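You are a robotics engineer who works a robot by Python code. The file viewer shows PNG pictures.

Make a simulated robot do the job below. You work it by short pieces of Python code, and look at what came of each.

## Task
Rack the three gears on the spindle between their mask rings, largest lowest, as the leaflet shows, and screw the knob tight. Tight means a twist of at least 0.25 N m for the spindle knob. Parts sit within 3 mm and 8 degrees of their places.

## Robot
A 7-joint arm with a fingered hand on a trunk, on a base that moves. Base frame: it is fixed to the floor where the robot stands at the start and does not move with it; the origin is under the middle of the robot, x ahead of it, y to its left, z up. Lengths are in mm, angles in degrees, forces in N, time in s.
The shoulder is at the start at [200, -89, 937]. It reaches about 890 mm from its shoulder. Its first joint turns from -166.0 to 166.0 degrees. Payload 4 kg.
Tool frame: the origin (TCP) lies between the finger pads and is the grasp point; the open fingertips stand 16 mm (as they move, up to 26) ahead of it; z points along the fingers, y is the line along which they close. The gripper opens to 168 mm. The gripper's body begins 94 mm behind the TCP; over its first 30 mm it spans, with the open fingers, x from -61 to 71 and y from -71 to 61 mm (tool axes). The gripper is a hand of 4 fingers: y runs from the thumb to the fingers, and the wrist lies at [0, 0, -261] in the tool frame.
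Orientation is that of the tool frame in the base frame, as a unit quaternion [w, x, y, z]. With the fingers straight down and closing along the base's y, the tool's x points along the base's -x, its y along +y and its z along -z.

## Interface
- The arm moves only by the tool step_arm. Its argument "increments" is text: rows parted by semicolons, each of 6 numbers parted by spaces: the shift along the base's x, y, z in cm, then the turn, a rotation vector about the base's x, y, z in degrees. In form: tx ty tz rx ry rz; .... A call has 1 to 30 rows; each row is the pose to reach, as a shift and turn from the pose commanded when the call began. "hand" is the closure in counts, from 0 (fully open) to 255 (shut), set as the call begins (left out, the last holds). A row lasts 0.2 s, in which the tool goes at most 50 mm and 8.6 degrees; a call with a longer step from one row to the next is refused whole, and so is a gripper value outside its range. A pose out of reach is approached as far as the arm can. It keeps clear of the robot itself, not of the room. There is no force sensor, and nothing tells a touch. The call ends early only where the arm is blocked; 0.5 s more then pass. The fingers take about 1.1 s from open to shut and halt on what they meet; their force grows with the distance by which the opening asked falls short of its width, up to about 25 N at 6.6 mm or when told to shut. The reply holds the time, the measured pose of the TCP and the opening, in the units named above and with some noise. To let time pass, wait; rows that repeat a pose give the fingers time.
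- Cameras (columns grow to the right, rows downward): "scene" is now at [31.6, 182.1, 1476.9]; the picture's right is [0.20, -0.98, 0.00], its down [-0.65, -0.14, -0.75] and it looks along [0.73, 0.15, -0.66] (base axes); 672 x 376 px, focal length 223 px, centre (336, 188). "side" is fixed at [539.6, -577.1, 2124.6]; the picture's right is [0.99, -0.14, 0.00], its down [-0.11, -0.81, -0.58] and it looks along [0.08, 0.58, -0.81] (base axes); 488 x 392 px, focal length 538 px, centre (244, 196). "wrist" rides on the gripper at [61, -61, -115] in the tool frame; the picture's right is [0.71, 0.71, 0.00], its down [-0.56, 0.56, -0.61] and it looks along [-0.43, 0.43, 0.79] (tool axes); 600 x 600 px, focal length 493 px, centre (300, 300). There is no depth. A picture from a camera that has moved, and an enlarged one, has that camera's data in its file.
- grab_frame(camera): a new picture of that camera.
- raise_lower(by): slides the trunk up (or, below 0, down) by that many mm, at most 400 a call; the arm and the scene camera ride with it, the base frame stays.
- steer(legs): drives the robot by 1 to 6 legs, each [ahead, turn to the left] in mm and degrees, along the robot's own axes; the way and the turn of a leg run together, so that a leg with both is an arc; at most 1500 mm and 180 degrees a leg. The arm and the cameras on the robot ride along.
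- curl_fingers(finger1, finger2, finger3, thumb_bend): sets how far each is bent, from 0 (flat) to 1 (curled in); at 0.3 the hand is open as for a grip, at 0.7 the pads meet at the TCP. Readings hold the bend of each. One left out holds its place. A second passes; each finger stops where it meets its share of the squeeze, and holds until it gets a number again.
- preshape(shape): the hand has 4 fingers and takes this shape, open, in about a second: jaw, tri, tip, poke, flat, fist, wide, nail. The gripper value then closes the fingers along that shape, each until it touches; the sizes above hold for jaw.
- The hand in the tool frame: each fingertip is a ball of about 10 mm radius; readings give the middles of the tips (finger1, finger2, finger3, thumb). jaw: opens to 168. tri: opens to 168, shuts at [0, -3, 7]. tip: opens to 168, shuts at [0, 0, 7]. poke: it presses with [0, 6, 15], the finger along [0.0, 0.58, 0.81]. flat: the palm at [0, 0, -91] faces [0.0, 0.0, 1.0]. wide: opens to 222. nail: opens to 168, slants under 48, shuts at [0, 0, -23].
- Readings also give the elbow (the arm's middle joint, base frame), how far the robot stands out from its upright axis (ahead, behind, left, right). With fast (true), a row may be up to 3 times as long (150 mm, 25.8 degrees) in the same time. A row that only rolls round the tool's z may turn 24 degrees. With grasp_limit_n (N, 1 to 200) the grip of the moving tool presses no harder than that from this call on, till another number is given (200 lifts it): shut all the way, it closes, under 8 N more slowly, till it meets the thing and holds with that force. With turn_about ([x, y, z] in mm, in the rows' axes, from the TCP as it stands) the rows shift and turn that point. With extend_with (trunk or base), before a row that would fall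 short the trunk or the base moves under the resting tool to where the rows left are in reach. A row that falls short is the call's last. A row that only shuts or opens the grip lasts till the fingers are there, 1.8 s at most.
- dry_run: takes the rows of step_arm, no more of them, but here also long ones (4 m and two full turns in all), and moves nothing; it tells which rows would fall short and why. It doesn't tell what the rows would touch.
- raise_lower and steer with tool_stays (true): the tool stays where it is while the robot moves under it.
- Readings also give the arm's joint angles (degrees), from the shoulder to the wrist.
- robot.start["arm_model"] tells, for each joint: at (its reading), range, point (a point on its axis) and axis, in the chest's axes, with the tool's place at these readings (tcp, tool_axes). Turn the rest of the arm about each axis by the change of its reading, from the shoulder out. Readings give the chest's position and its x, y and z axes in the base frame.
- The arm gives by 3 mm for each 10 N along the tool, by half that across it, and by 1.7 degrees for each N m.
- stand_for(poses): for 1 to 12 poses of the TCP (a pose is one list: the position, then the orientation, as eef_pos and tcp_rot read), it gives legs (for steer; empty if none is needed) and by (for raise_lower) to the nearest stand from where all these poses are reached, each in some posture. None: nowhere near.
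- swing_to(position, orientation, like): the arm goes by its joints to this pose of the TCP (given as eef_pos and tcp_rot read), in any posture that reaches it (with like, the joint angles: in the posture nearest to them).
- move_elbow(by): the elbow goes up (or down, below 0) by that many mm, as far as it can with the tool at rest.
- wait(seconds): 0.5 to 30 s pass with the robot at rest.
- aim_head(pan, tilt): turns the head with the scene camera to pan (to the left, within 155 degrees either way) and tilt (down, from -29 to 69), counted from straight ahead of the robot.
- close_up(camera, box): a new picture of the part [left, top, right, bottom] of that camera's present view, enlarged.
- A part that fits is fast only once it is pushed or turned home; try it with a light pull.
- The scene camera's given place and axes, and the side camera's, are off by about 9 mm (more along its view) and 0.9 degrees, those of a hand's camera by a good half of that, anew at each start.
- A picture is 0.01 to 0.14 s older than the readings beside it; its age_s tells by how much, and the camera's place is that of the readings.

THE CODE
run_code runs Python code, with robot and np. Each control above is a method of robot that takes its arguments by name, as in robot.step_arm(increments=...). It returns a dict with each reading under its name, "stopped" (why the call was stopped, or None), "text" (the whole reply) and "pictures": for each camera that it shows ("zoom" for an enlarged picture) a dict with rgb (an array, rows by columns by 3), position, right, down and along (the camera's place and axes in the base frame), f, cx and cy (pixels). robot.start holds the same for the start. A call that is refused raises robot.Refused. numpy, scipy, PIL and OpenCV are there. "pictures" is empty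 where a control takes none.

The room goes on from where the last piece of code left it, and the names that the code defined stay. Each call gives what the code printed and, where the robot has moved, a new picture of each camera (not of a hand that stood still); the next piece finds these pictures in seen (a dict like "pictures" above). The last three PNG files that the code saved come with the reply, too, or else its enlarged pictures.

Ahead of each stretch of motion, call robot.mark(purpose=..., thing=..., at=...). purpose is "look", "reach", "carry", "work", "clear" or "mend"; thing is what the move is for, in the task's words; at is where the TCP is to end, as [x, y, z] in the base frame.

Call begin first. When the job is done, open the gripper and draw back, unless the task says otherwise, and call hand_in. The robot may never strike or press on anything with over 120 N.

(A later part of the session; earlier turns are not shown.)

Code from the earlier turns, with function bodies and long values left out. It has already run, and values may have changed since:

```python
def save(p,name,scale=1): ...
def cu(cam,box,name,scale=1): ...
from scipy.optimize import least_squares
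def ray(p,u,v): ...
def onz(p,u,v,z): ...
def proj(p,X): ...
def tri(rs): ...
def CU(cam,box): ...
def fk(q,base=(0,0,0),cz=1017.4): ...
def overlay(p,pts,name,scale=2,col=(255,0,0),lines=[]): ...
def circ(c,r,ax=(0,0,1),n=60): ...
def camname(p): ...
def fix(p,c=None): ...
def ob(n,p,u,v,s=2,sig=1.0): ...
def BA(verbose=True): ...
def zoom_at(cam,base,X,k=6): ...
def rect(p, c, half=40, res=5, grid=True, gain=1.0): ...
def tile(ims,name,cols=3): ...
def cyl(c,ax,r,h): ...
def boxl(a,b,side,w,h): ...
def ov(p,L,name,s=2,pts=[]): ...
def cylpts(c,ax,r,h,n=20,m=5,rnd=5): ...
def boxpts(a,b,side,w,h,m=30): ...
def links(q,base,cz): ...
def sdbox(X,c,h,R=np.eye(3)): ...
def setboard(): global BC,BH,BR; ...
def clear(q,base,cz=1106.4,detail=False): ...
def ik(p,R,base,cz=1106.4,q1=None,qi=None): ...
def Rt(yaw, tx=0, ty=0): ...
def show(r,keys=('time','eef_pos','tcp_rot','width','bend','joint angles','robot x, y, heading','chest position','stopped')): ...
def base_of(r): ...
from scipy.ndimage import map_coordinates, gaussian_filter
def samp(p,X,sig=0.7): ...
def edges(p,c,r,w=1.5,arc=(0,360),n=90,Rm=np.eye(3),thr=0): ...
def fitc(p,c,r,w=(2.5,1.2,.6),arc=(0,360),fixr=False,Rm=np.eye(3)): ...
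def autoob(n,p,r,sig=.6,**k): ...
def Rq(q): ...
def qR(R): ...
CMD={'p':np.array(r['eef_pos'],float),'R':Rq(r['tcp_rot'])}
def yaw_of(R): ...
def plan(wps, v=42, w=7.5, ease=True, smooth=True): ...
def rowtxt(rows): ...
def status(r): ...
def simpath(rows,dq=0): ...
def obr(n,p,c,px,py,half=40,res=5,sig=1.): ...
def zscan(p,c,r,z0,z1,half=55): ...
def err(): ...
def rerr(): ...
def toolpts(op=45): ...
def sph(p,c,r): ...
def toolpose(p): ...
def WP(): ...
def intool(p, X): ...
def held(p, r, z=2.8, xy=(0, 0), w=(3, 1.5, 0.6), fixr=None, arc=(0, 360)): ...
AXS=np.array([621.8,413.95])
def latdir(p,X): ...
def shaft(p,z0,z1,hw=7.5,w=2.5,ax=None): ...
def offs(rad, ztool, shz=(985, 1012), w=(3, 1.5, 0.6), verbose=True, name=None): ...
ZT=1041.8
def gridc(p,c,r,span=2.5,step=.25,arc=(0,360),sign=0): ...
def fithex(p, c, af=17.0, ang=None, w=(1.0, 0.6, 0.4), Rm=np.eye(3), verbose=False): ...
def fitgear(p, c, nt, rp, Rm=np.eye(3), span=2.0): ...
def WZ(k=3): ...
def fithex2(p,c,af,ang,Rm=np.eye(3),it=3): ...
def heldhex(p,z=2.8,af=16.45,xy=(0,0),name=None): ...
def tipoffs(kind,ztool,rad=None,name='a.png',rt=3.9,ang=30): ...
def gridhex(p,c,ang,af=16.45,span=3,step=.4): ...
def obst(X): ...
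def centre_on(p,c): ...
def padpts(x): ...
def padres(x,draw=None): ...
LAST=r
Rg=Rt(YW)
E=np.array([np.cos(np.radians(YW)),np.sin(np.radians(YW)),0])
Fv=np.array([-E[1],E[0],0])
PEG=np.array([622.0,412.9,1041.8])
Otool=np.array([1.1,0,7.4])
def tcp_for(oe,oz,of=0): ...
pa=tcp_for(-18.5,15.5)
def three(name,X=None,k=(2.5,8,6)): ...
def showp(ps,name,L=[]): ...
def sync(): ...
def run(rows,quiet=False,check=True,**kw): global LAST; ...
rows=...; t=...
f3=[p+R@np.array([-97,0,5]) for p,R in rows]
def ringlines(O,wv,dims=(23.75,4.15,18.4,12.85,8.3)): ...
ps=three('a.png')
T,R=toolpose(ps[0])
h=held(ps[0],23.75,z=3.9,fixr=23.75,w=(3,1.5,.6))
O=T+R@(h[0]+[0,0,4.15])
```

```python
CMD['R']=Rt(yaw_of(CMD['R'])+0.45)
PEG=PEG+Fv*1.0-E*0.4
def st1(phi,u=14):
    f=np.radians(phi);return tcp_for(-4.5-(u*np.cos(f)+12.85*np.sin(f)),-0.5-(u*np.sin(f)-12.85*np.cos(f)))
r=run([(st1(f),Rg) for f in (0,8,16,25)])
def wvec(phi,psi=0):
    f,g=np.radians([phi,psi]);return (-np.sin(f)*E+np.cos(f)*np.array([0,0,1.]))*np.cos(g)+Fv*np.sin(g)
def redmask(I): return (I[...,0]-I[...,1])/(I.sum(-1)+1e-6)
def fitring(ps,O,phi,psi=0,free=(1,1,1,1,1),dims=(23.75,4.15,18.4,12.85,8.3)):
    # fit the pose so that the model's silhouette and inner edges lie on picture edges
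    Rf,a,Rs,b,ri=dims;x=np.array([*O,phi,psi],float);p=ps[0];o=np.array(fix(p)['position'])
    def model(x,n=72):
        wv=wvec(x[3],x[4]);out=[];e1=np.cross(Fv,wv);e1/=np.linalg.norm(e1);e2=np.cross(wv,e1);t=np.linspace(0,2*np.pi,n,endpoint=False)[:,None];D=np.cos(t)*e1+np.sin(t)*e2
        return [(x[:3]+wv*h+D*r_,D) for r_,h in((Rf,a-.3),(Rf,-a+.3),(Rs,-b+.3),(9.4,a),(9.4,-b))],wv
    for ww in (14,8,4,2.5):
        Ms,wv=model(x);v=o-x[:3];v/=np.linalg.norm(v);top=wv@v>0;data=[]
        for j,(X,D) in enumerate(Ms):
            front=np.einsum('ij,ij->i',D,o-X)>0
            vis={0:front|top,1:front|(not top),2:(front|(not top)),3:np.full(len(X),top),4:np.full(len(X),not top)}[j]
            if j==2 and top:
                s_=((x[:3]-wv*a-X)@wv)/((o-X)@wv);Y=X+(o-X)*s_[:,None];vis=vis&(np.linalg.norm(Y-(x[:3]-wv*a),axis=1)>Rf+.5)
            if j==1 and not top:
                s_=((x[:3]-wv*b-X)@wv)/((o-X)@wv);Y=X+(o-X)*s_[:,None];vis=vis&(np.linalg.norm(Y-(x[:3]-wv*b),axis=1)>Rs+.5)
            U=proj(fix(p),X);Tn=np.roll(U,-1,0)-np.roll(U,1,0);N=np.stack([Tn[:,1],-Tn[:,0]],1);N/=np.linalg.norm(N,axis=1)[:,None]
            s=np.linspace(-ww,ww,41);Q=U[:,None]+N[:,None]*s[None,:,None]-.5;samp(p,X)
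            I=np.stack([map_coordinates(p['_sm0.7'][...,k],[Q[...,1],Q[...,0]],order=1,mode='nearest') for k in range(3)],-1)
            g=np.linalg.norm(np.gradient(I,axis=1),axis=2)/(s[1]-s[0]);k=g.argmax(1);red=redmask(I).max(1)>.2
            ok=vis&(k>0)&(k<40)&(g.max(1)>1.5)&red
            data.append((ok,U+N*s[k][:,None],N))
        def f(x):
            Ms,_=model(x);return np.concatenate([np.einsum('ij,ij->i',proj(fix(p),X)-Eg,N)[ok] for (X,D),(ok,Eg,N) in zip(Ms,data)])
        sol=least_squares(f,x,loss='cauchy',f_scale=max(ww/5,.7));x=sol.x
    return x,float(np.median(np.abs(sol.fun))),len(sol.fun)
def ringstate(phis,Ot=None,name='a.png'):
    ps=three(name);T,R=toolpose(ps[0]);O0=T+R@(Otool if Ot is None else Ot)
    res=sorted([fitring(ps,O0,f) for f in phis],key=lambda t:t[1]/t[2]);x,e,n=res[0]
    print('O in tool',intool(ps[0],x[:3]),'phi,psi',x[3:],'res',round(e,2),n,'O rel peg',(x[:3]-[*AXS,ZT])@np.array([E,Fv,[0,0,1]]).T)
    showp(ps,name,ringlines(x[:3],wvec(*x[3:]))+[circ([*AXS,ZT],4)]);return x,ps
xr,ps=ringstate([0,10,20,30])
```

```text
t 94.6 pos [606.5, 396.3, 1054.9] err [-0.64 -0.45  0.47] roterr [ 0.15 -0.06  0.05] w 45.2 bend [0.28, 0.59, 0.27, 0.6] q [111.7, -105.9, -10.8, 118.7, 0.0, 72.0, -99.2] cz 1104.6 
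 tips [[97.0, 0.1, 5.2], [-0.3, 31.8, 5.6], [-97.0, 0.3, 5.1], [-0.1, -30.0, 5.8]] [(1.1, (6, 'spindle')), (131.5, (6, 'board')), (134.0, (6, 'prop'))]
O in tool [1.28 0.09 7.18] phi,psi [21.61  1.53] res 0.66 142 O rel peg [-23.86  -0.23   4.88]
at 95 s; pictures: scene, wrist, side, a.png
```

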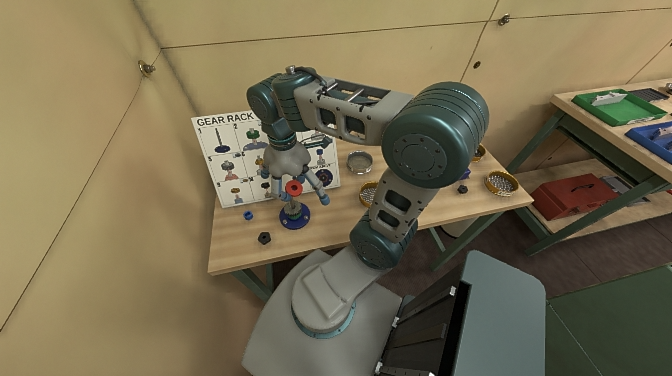

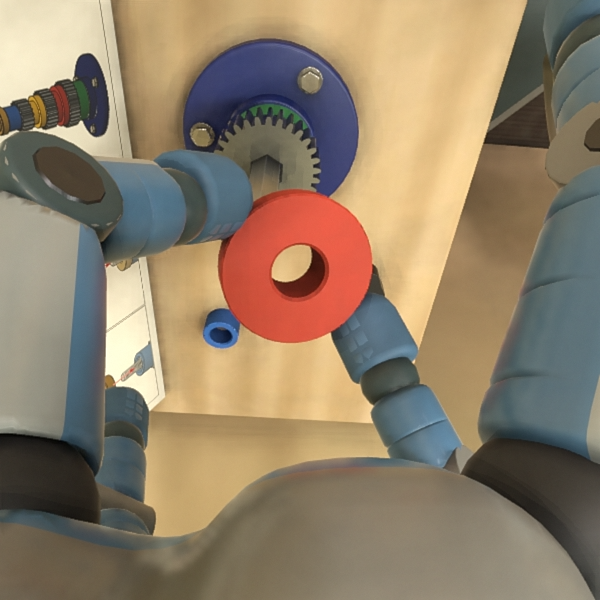

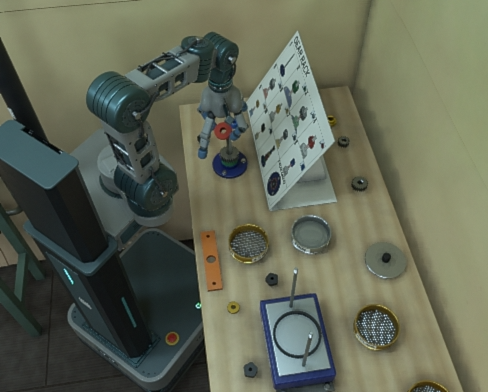

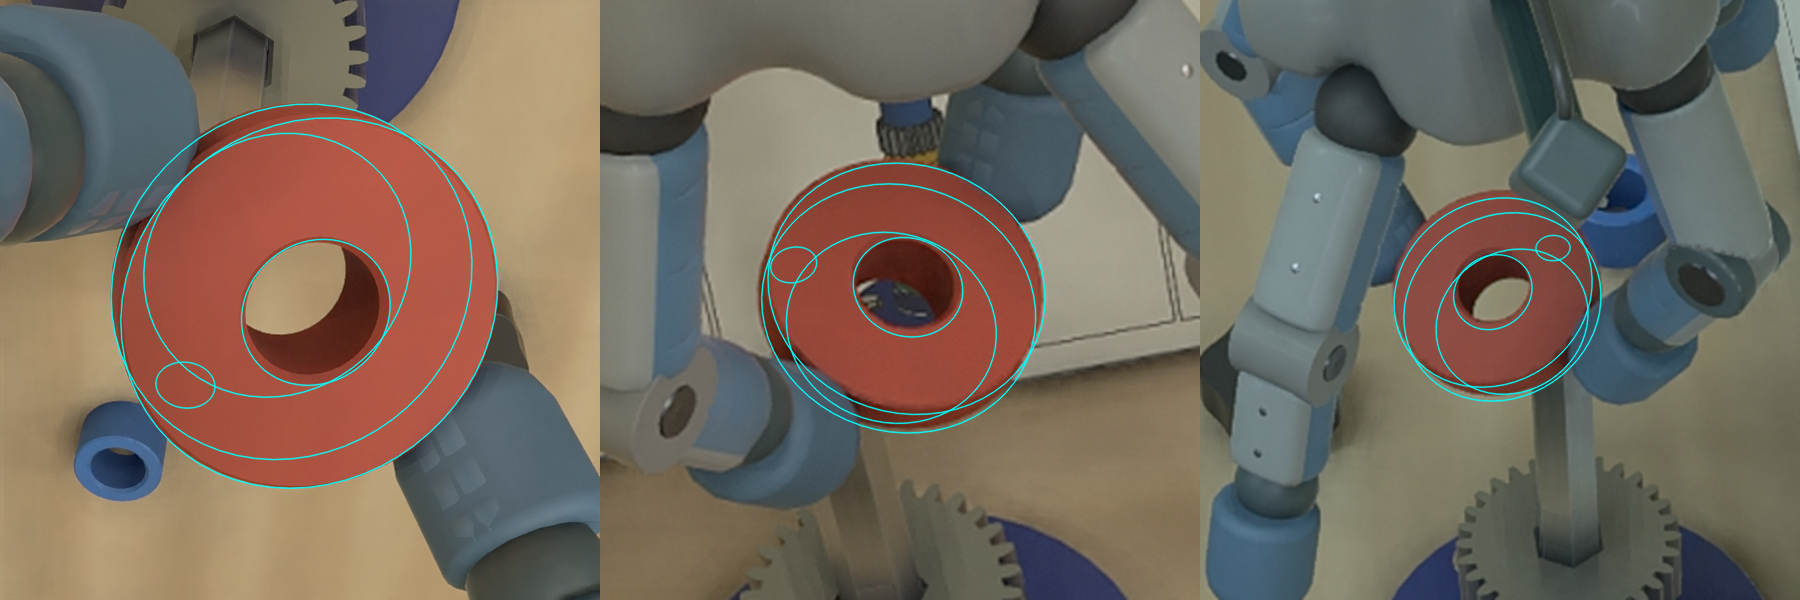

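```python
r=run([(st1(f,13.5),Rg) for f in (33,41,49,57)])
xr,ps=ringstate([40,50,60])
```

```text
t 95.8 pos [606.3, 396.2, 1045.8] err [-0.84 -0.54  1.42] roterr [ 0.15 -0.06  0.05] w 45.4 bend [0.28, 0.6, 0.27, 0.6] q [111.6, -105.9, -10.3, 120.2, 0.0, 69.9, -99.2] cz 1104.6 
 tips [[97.0, 0.1, 5.2], [-0.3, 31.8, 5.6], [-97.0, 0.3, 5.1], [0.2, -28.9, 6.0]] [(2.1, (6, 'spindle')), (126.1, (6, 'board')), (128.6, (6, 'prop'))]
O in tool [2.2  0.35 7.81] phi,psi [51.77 -0.14] res 0.47 141 O rel peg [-24.56  -0.23  -4.06]
at 96 s; pictures: scene, wrist, side, a.png
```

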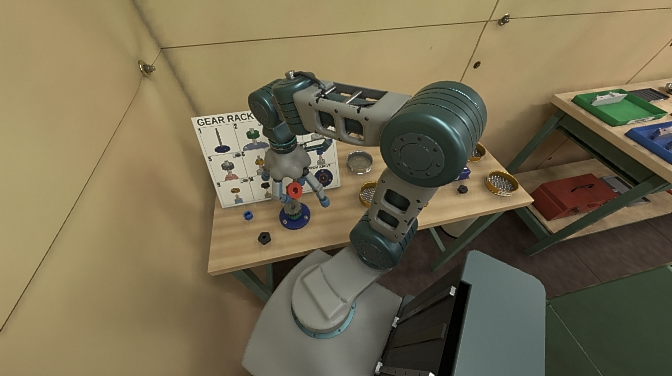

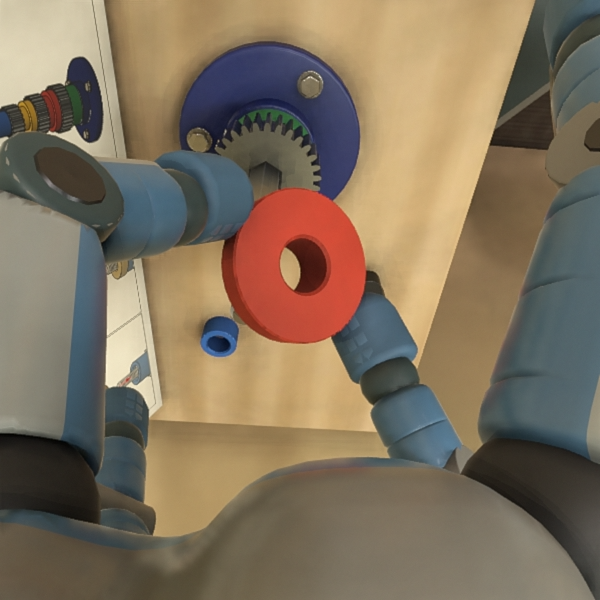

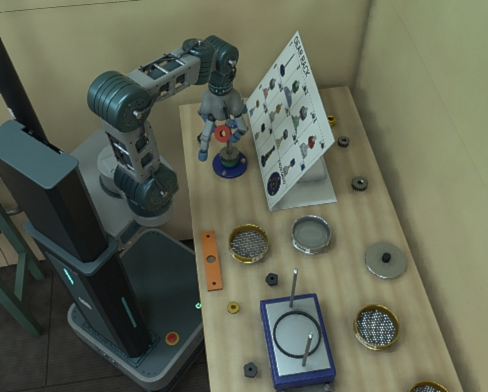

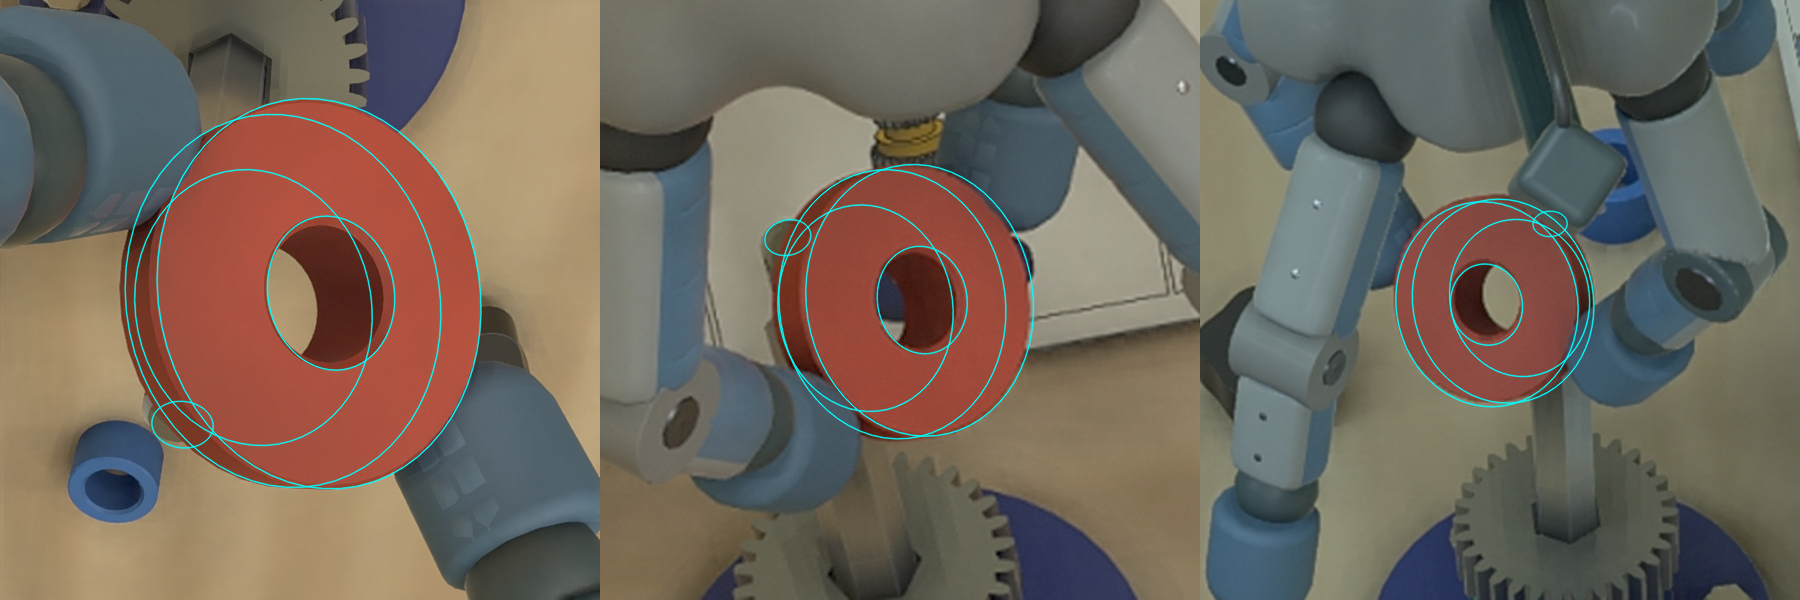

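```python
r=run([(st1(f,13.5)+E*0.8,Rg) for f in (64,71,78,84)])
xr,ps=ringstate([70,80,88],Ot=np.array([2.6,.3,8.2]))
```

```text
t 96.9 pos [610.5, 400.1, 1035.9] err [ 0.32 -0.27 -0.72] roterr [ 0.    0.   -0.46] w 44.4 bend [0.28, 0.61, 0.27, 0.6] q [111.1, -105.5, -8.9, 120.7, 0.0, 68.2, -98.5] cz 1104.6 
 tips [[97.0, 0.1, 5.2], [0.4, 30.6, 5.4], [-97.0, 0.3, 5.1], [-0.5, -26.9, 4.9]] [(6.1, (6, 'spindle')), (118.8, (6, 'board')), (121.3, (6, 'prop'))]
O in tool [ 4.11 -0.5   6.14] phi,psi [80.8  -0.23] res 0.68 155 O rel peg [-20.86  -2.   -12.65]
at 97 s; pictures: scene, wrist, side, a.png
```

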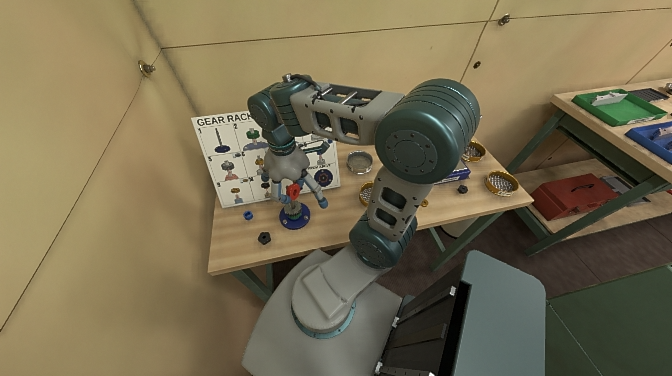

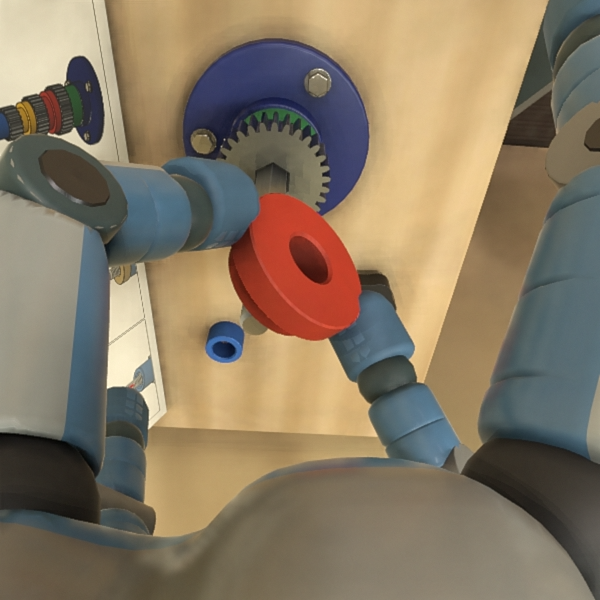

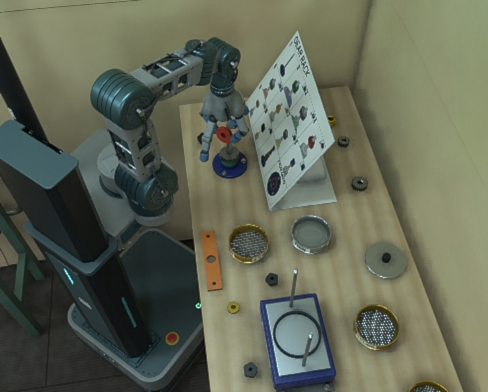

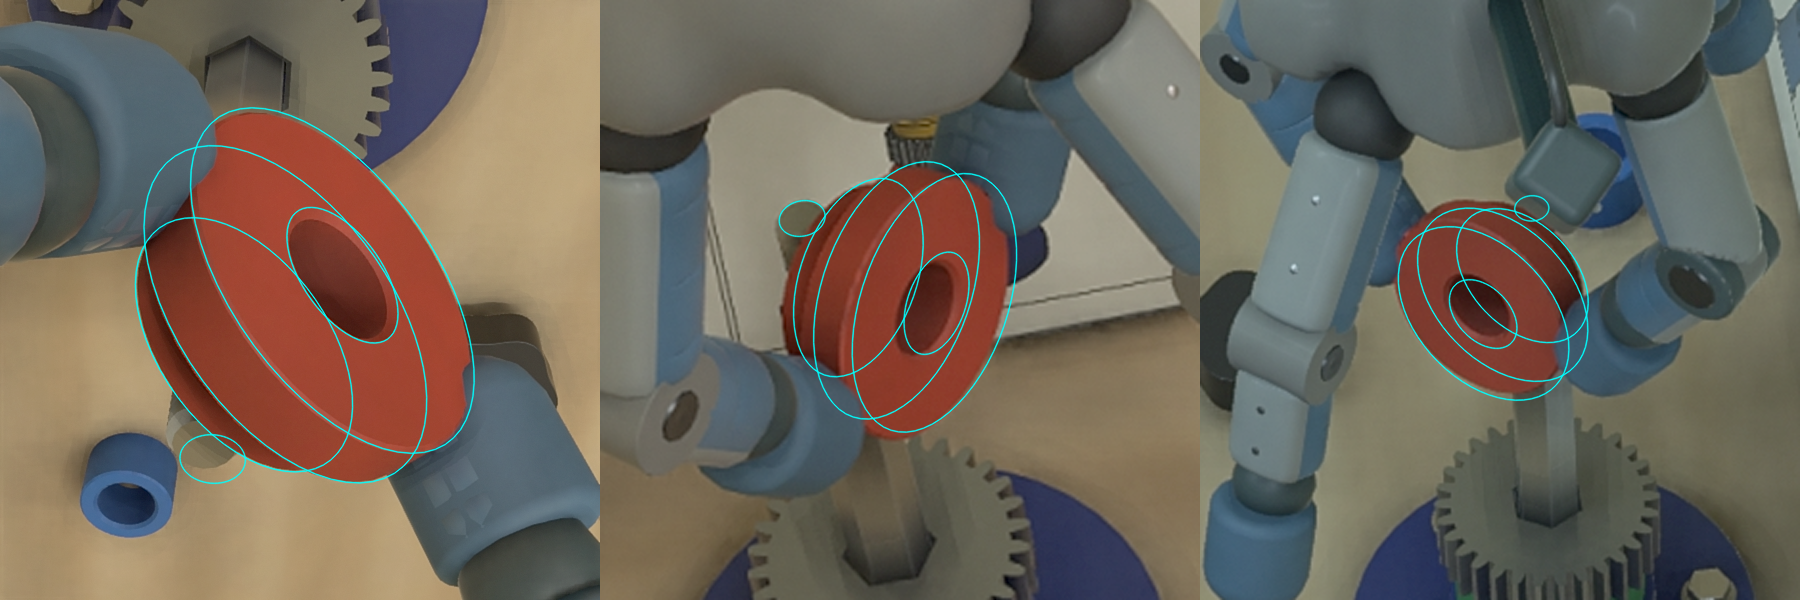

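```python
Otool=np.array([0.9,0,6.8])
def st2(phi,u=-16,a=7.):
    f=np.radians(phi);k=np.clip((phi-90)/90,0,1);return tcp_for(4.9-.9*k-(u*np.cos(f)-a*np.sin(f)),-0.9*(1-k)-(u*np.sin(f)+a*np.cos(f)))
rows=plan([(tcp_for(-22,-8),Rg),(tcp_for(-21,20),Rg),(tcp_for(-8,31),Rg),(tcp_for(14,30),Rg),(tcp_for(18,16),Rg)],v=12)
r=run(rows)
xr,ps=ringstate([70,80,88],Ot=np.array([4.1,-.5,6.1]))
```

```text
t 99.2 pos [634.7, 428.1, 1063.1] err [ 1.57  0.39 -1.5 ] roterr [ 0.    0.   -0.46] w 44.2 bend [0.28, 0.61, 0.27, 0.61] q [104.8, -101.1, -6.3, 112.5, 0.0, 73.8, -96.7] cz 1104.6 
 tips [[97.0, 0.1, 5.2], [0.0, 28.8, 5.1], [-97.0, 0.3, 5.1], [-0.1, -26.0, 5.0]] [(8.9, (6, 'spindle')), (112.1, (6, 'board')), (114.6, (6, 'prop'))]
O in tool [-2.17  5.66 17.55] phi,psi [61.35 -3.01] res 0.4 47 O rel peg [21.29  4.34  3.21]
at 99 s; pictures: scene, wrist, side, a.png
```

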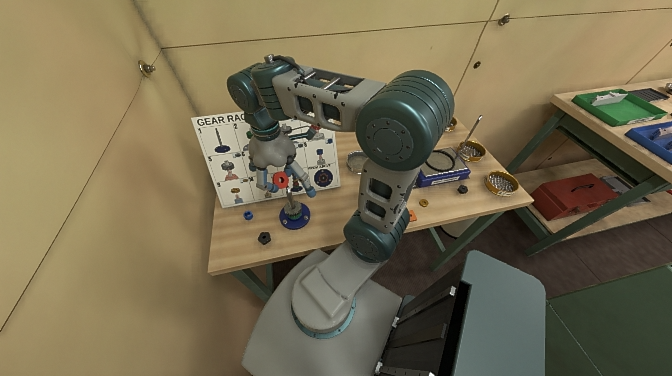

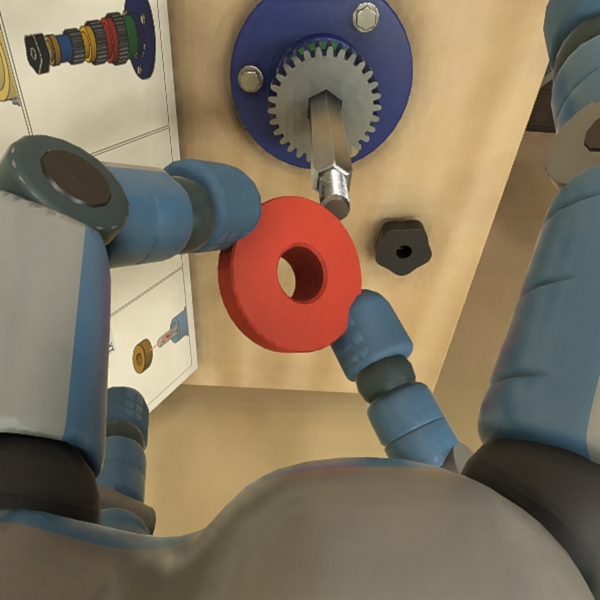

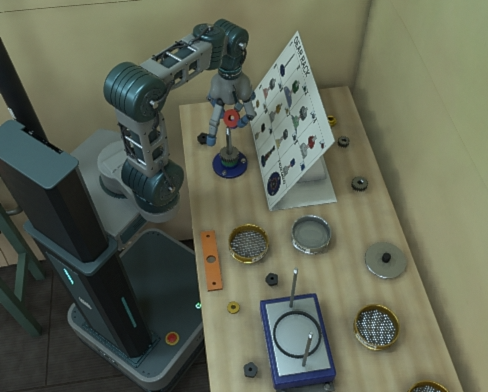

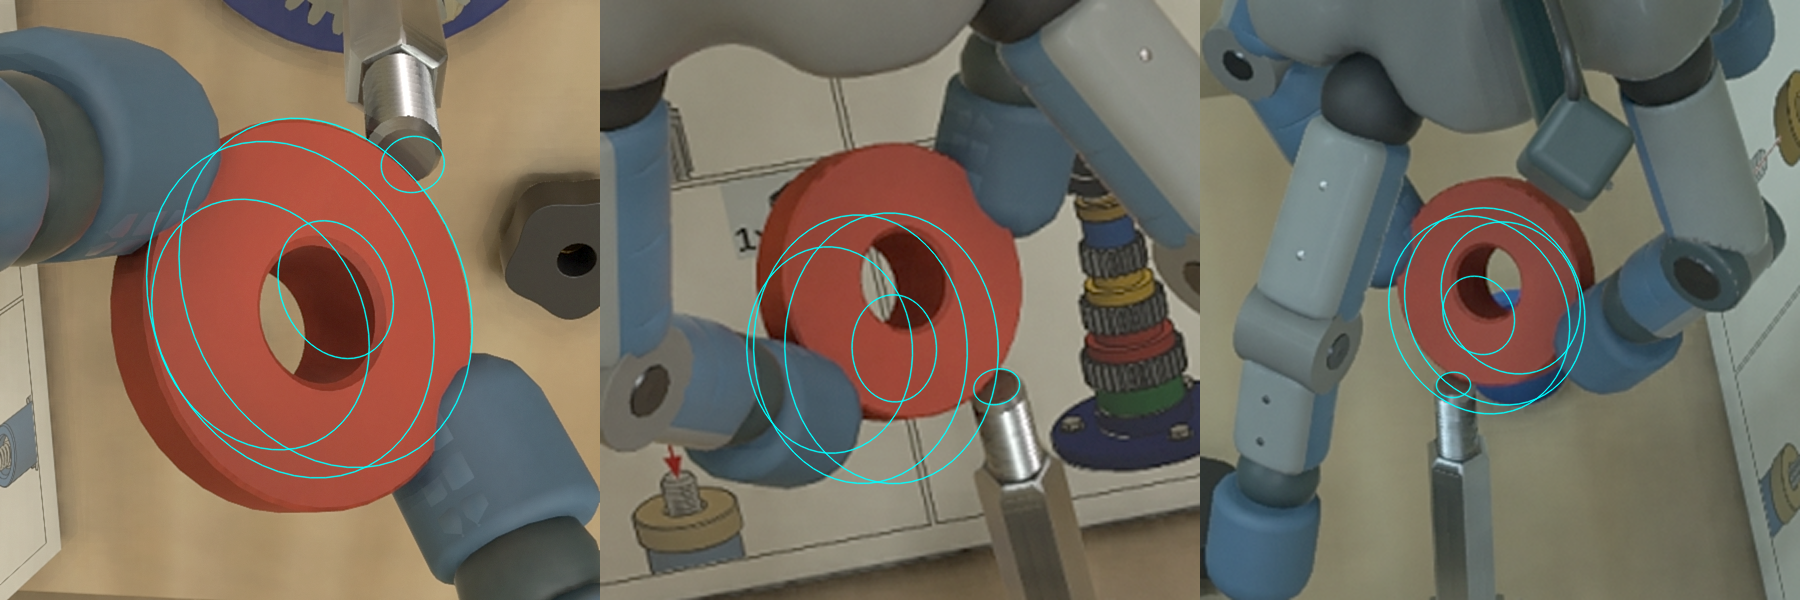

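```python
T,R=toolpose(ps[0])
res=[]
for Ot in ([1,0,4],[0,0,2],[2,0,3],[-1,0,4]):
    for f in (50,58): res.append(fitring(ps,T+R@np.array(Ot,float),f))
res.sort(key=lambda t:t[1]/t[2]);x,e,n=res[0]
print('O in tool',intool(ps[0],x[:3]),x[3:],e,n,'O rel peg',(x[:3]-[*AXS,ZT])@np.array([E,Fv,[0,0,1]]).T, 'T',T)
showp(ps,'a.png',ringlines(x[:3],wvec(*x[3:]))+[circ([*AXS,ZT],4)])
ps2=three('b.png')
```

```text
O in tool [0.83 0.19 4.49] [55.26  0.21] 0.44048848733166934 125 O rel peg [18.24 -1.11 16.27] T [ 635.06  427.72 1062.55]
at 99 s; pictures: a.png, b.png
```

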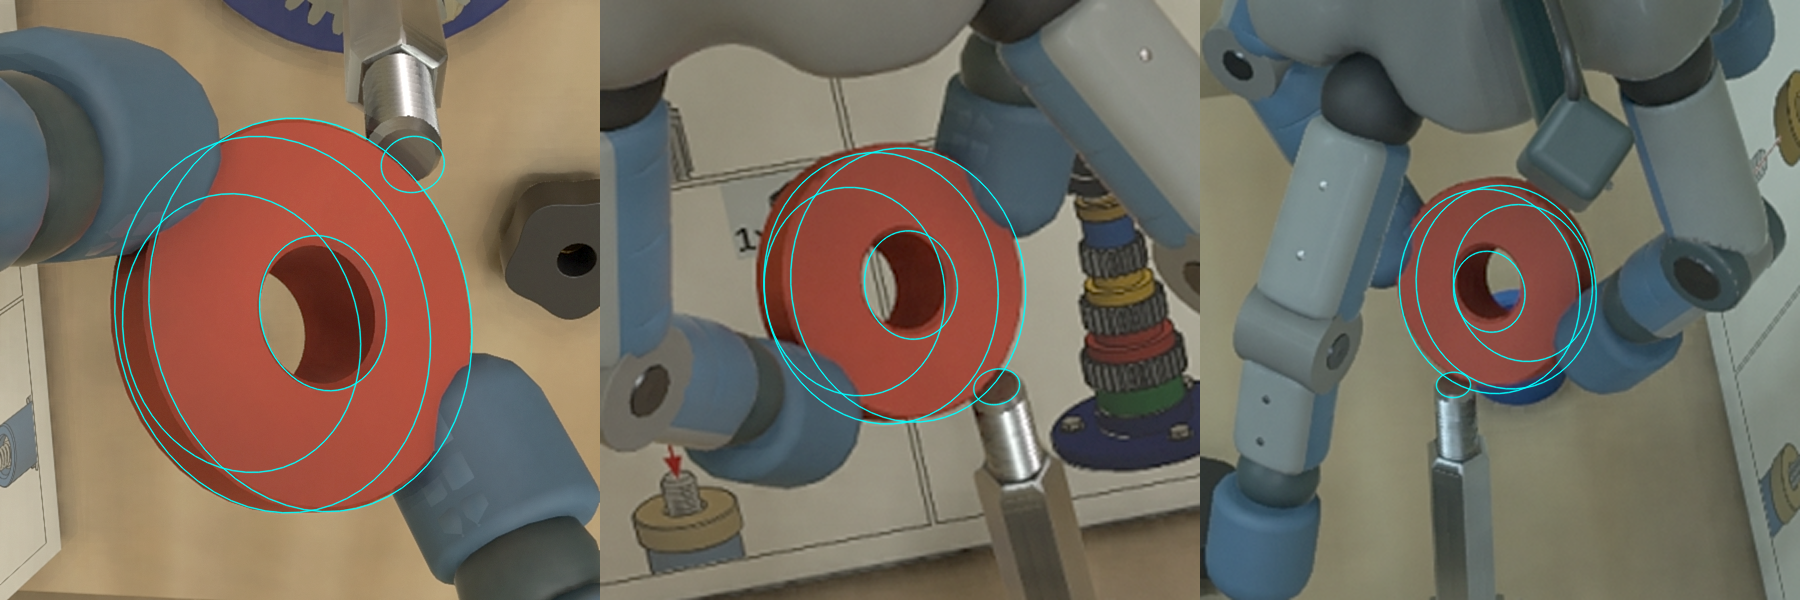

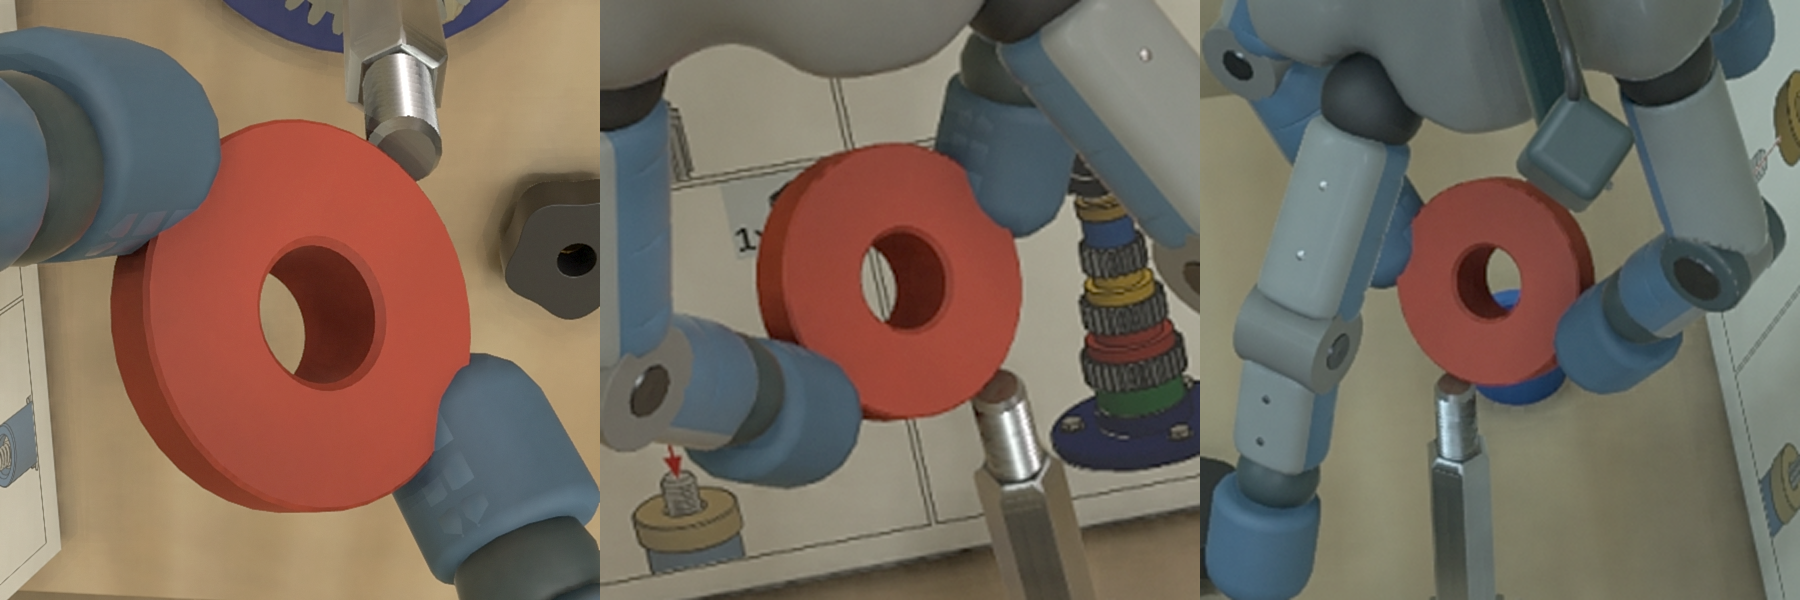

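```python
def st15(phi):
    al=np.radians(50.5-(phi-55));return tcp_for(5+22*np.sin(al),-8+3*(phi-55)/35+22*np.cos(al))
rows=[(tcp_for(*q),Rg) for q in [(23,17),(27,14),(27,8),(24,6)]]+[(st15(f),Rg) for f in (55,63,71,79,87)]
r=run(rows)
def ringstate(phis,Ots,name='a.png'):
    ps=three(name);T,R=toolpose(ps[0])
    res=sorted([fitring(ps,T+R@np.array(Ot,float),f) for f in phis for Ot in Ots],key=lambda t:t[1]/t[2]**2);x,e,n=res[0]
    print('O in tool',intool(ps[0],x[:3]),'phi,psi',x[3:],'res',round(e,2),n,'O rel peg',(x[:3]-[*AXS,ZT])@np.array([E,Fv,[0,0,1]]).T)
    showp(ps,name,ringlines(x[:3],wvec(*x[3:]))+[circ([*AXS,ZT],4)]);return x,ps
xr,ps=ringstate([70,80,90],[[1,0,5],[3,0,6],[-1,0,4]])
```

```text
t 101.3 pos [629.0, 422.5, 1064.6] err [-0.26 -0.6   0.39] roterr [ 0.05 -0.1  -0.46] w 42.4 bend [0.28, 0.61, 0.27, 0.61] q [104.9, -101.2, -7.7, 113.8, 0.0, 73.9, -96.7] cz 1104.6 
 tips [[97.0, 0.1, 5.2], [0.0, 28.8, 5.1], [-97.0, 0.3, 5.1], [-0.1, -26.0, 5.0]] [(14.5, (6, 'spindle')), (116.8, (6, 'board')), (119.3, (6, 'prop'))]
O in tool [ 2.68 -0.82  4.08] phi,psi [85.95 -0.28] res 0.64 148 O rel peg [10.31 -1.58 18.27]
at 101 s; pictures: scene, wrist, side, a.png
```

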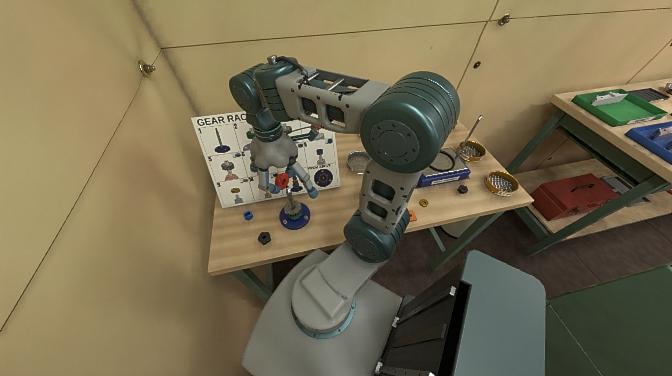

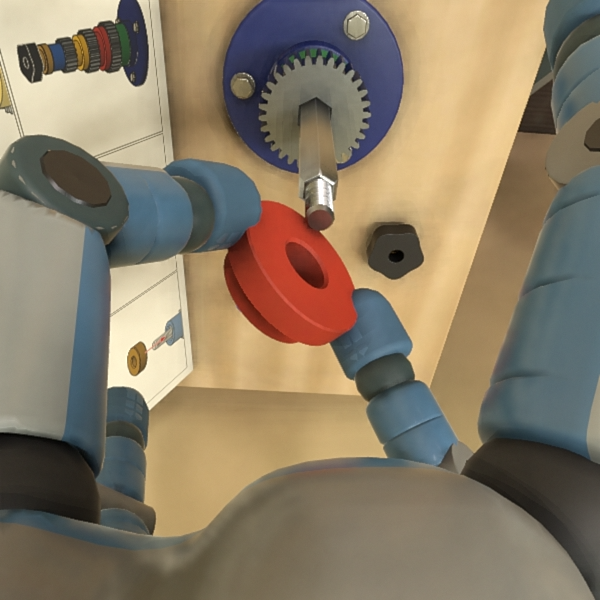

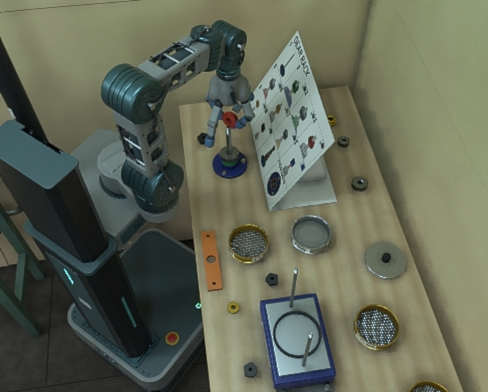

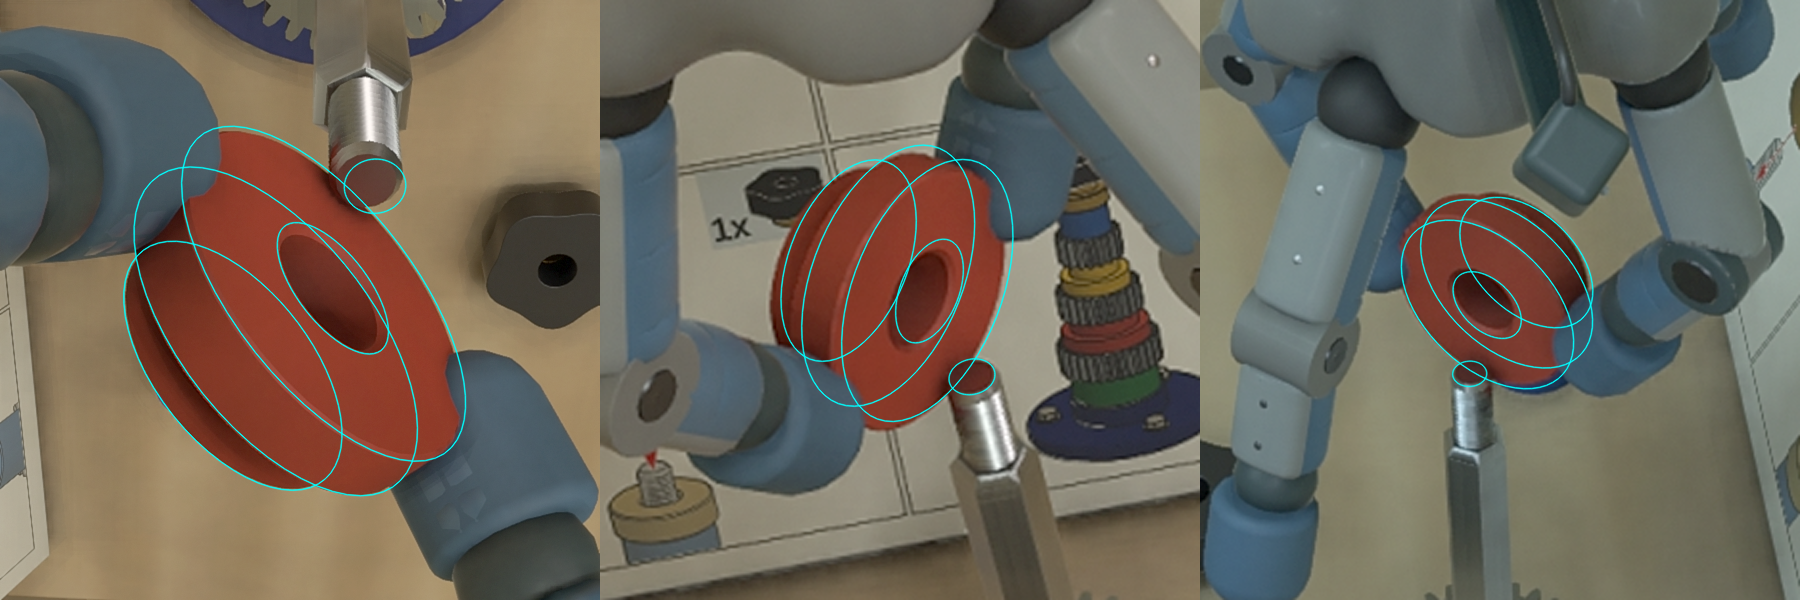

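```python
Otool=np.array([1.3,0,7.1])
r=run([(st2(f,-14.7,5.3),Rg) for f in (95,104,113,122,131)])
xr,ps=ringstate([115,125,135],[[3,0,6],[4,0,7],[2,0,5]])
```

```text
t 102.6 pos [621.3, 412.8, 1062.8] err [ 0.23 -0.55 -0.18] roterr [ 0.05 -0.1  -0.46] w 42.4 bend [0.28, 0.61, 0.27, 0.61] q [106.2, -101.8, -9.6, 116.0, 0.0, 73.6, -97.3] cz 1104.6 
 tips [[97.0, 0.1, 5.2], [0.0, 28.8, 5.1], [-97.0, 0.3, 5.1], [-0.1, -26.0, 5.0]] [(21.6, (6, 'spindle')), (122.8, (6, 'board')), (125.3, (6, 'prop'))]
O in tool [ 3.32 -2.45  2.7 ] phi,psi [130.27   0.12] res 0.47 116 O rel peg [-3.29 -3.68 19.1 ]
at 103 s; pictures: scene, wrist, side, a.png
```

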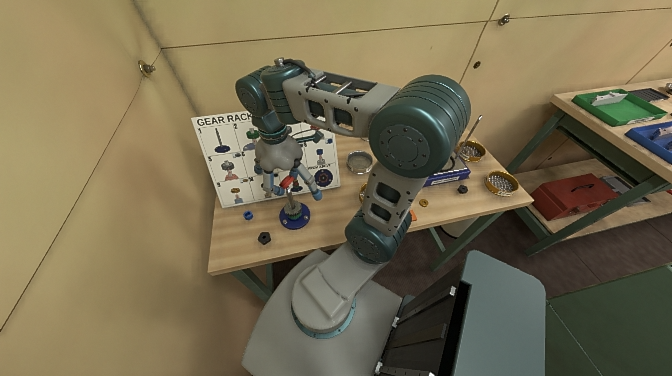

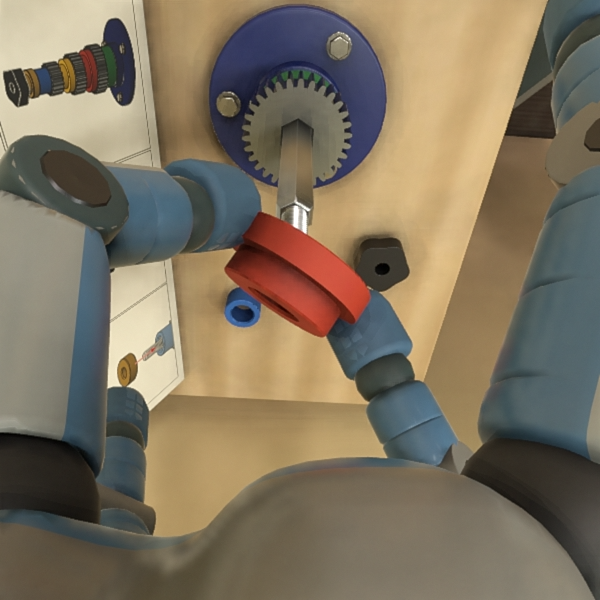

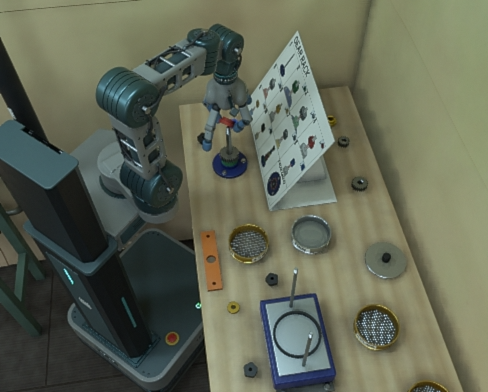

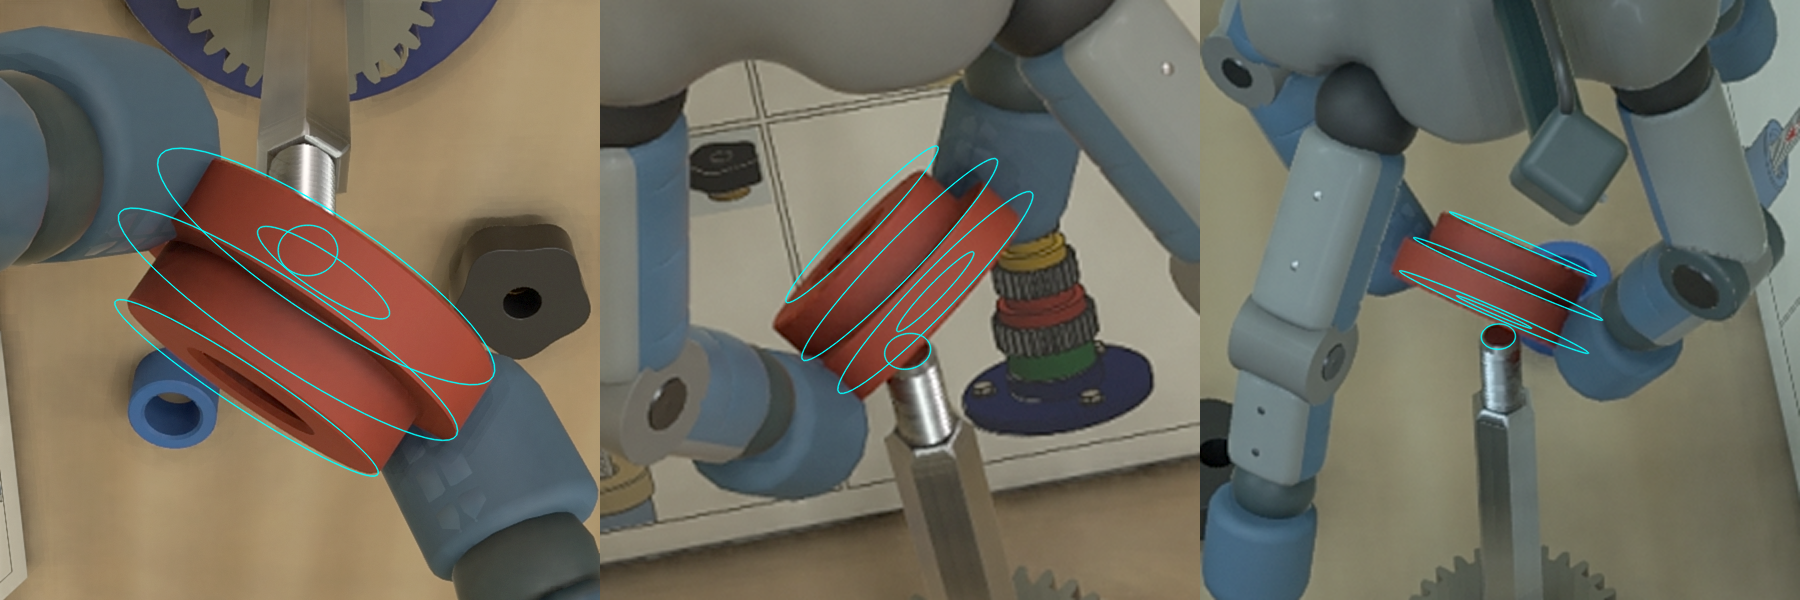

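```python
r=run([(st2(f,-14.7,5.3),Rg) for f in (140,149,158,166)])
xr,ps=ringstate([155,165,172],[[3,0,7],[2,0,6],[4,0,8]])
```

```text
t 103.7 pos [614.9, 407.3, 1056.9] err [-1.23 -0.16 -0.56] roterr [ 0.    0.   -0.46] w 42.4 bend [0.28, 0.61, 0.27, 0.61] q [107.0, -102.4, -10.6, 118.0, 0.0, 72.6, -97.5] cz 1104.6 
 tips [[97.0, 0.1, 5.2], [0.0, 28.8, 5.1], [-97.0, 0.3, 5.1], [-0.1, -26.0, 5.0]] [(14.5, (6, 'spindle')), (125.0, (6, 'board')), (127.5, (6, 'prop'))]
O in tool [ 2.14 -0.16  6.53] phi,psi [162.88   0.22] res 0.42 182 O rel peg [-9.67 -0.36  9.35]
at 104 s; pictures: scene, wrist, side, a.png
```

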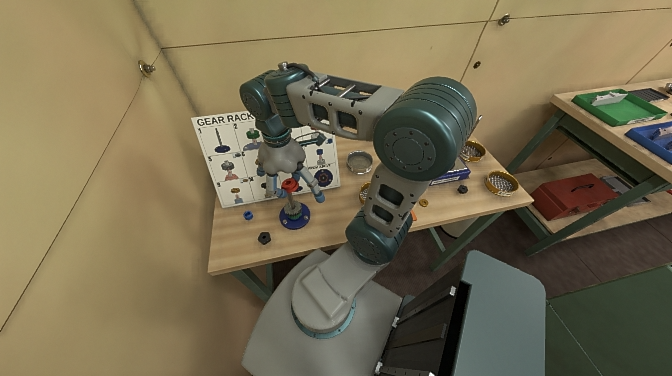

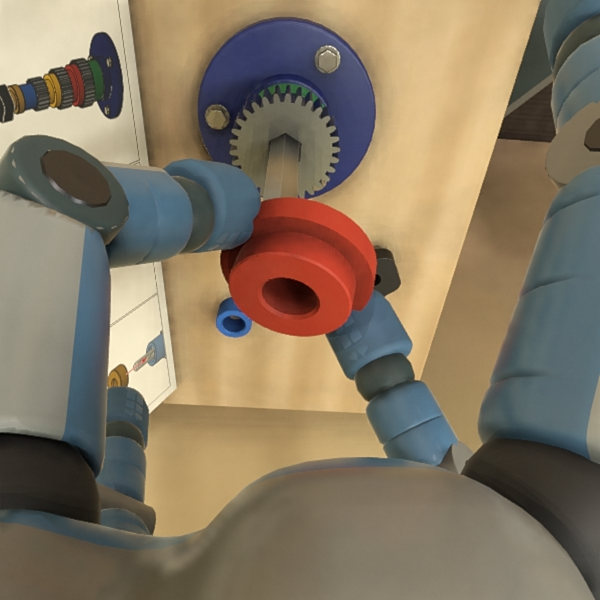

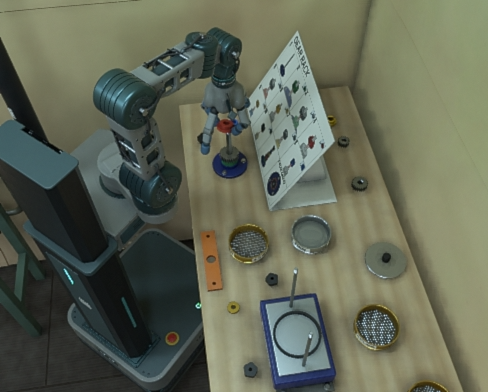

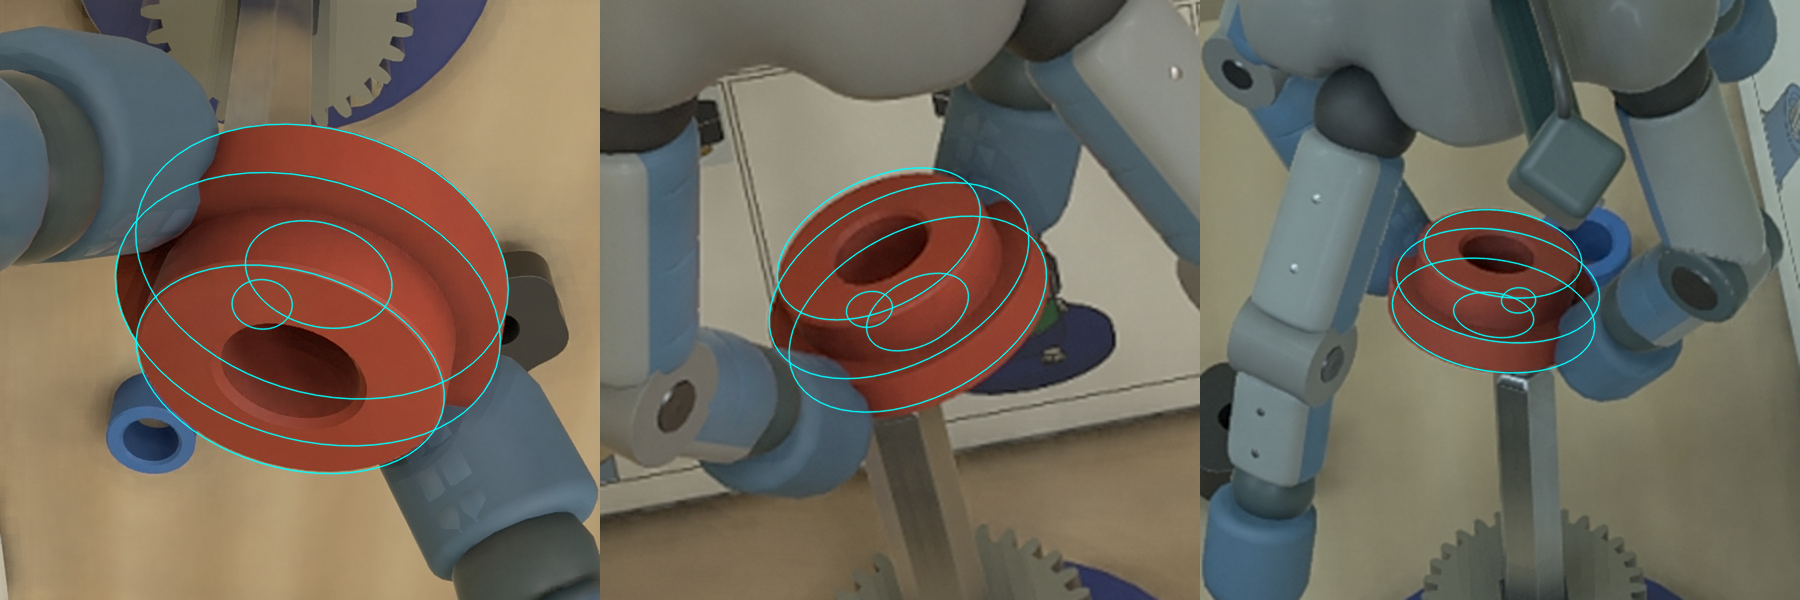

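```python
r=run([(tcp_for(-10,6.5),Rg),(tcp_for(-10.7,4.0),Rg)])
xr,ps=ringstate([172,180],[[2,0,7],[3,0,7]])
```

```text
t 104.4 pos [615.1, 405.4, 1053.4] err [ 0.17 -0.64  0.5 ] roterr [ 0.    0.   -0.46] w 42.4 bend [0.28, 0.61, 0.27, 0.61] q [107.2, -102.4, -10.6, 118.8, 0.0, 71.8, -97.7] cz 1104.6 
 tips [[97.0, 0.1, 5.2], [0.0, 28.8, 5.1], [-97.0, 0.3, 5.1], [-0.1, -26.0, 5.0]] [(13.0, (6, 'spindle')), (123.3, (6, 'board')), (125.8, (6, 'prop'))]
O in tool [ 2.39 -0.27  7.06] phi,psi [179.49  -0.12] res 0.36 179 O rel peg [-10.98  -0.41   5.18]
at 104 s; pictures: scene, wrist, side, a.png
```

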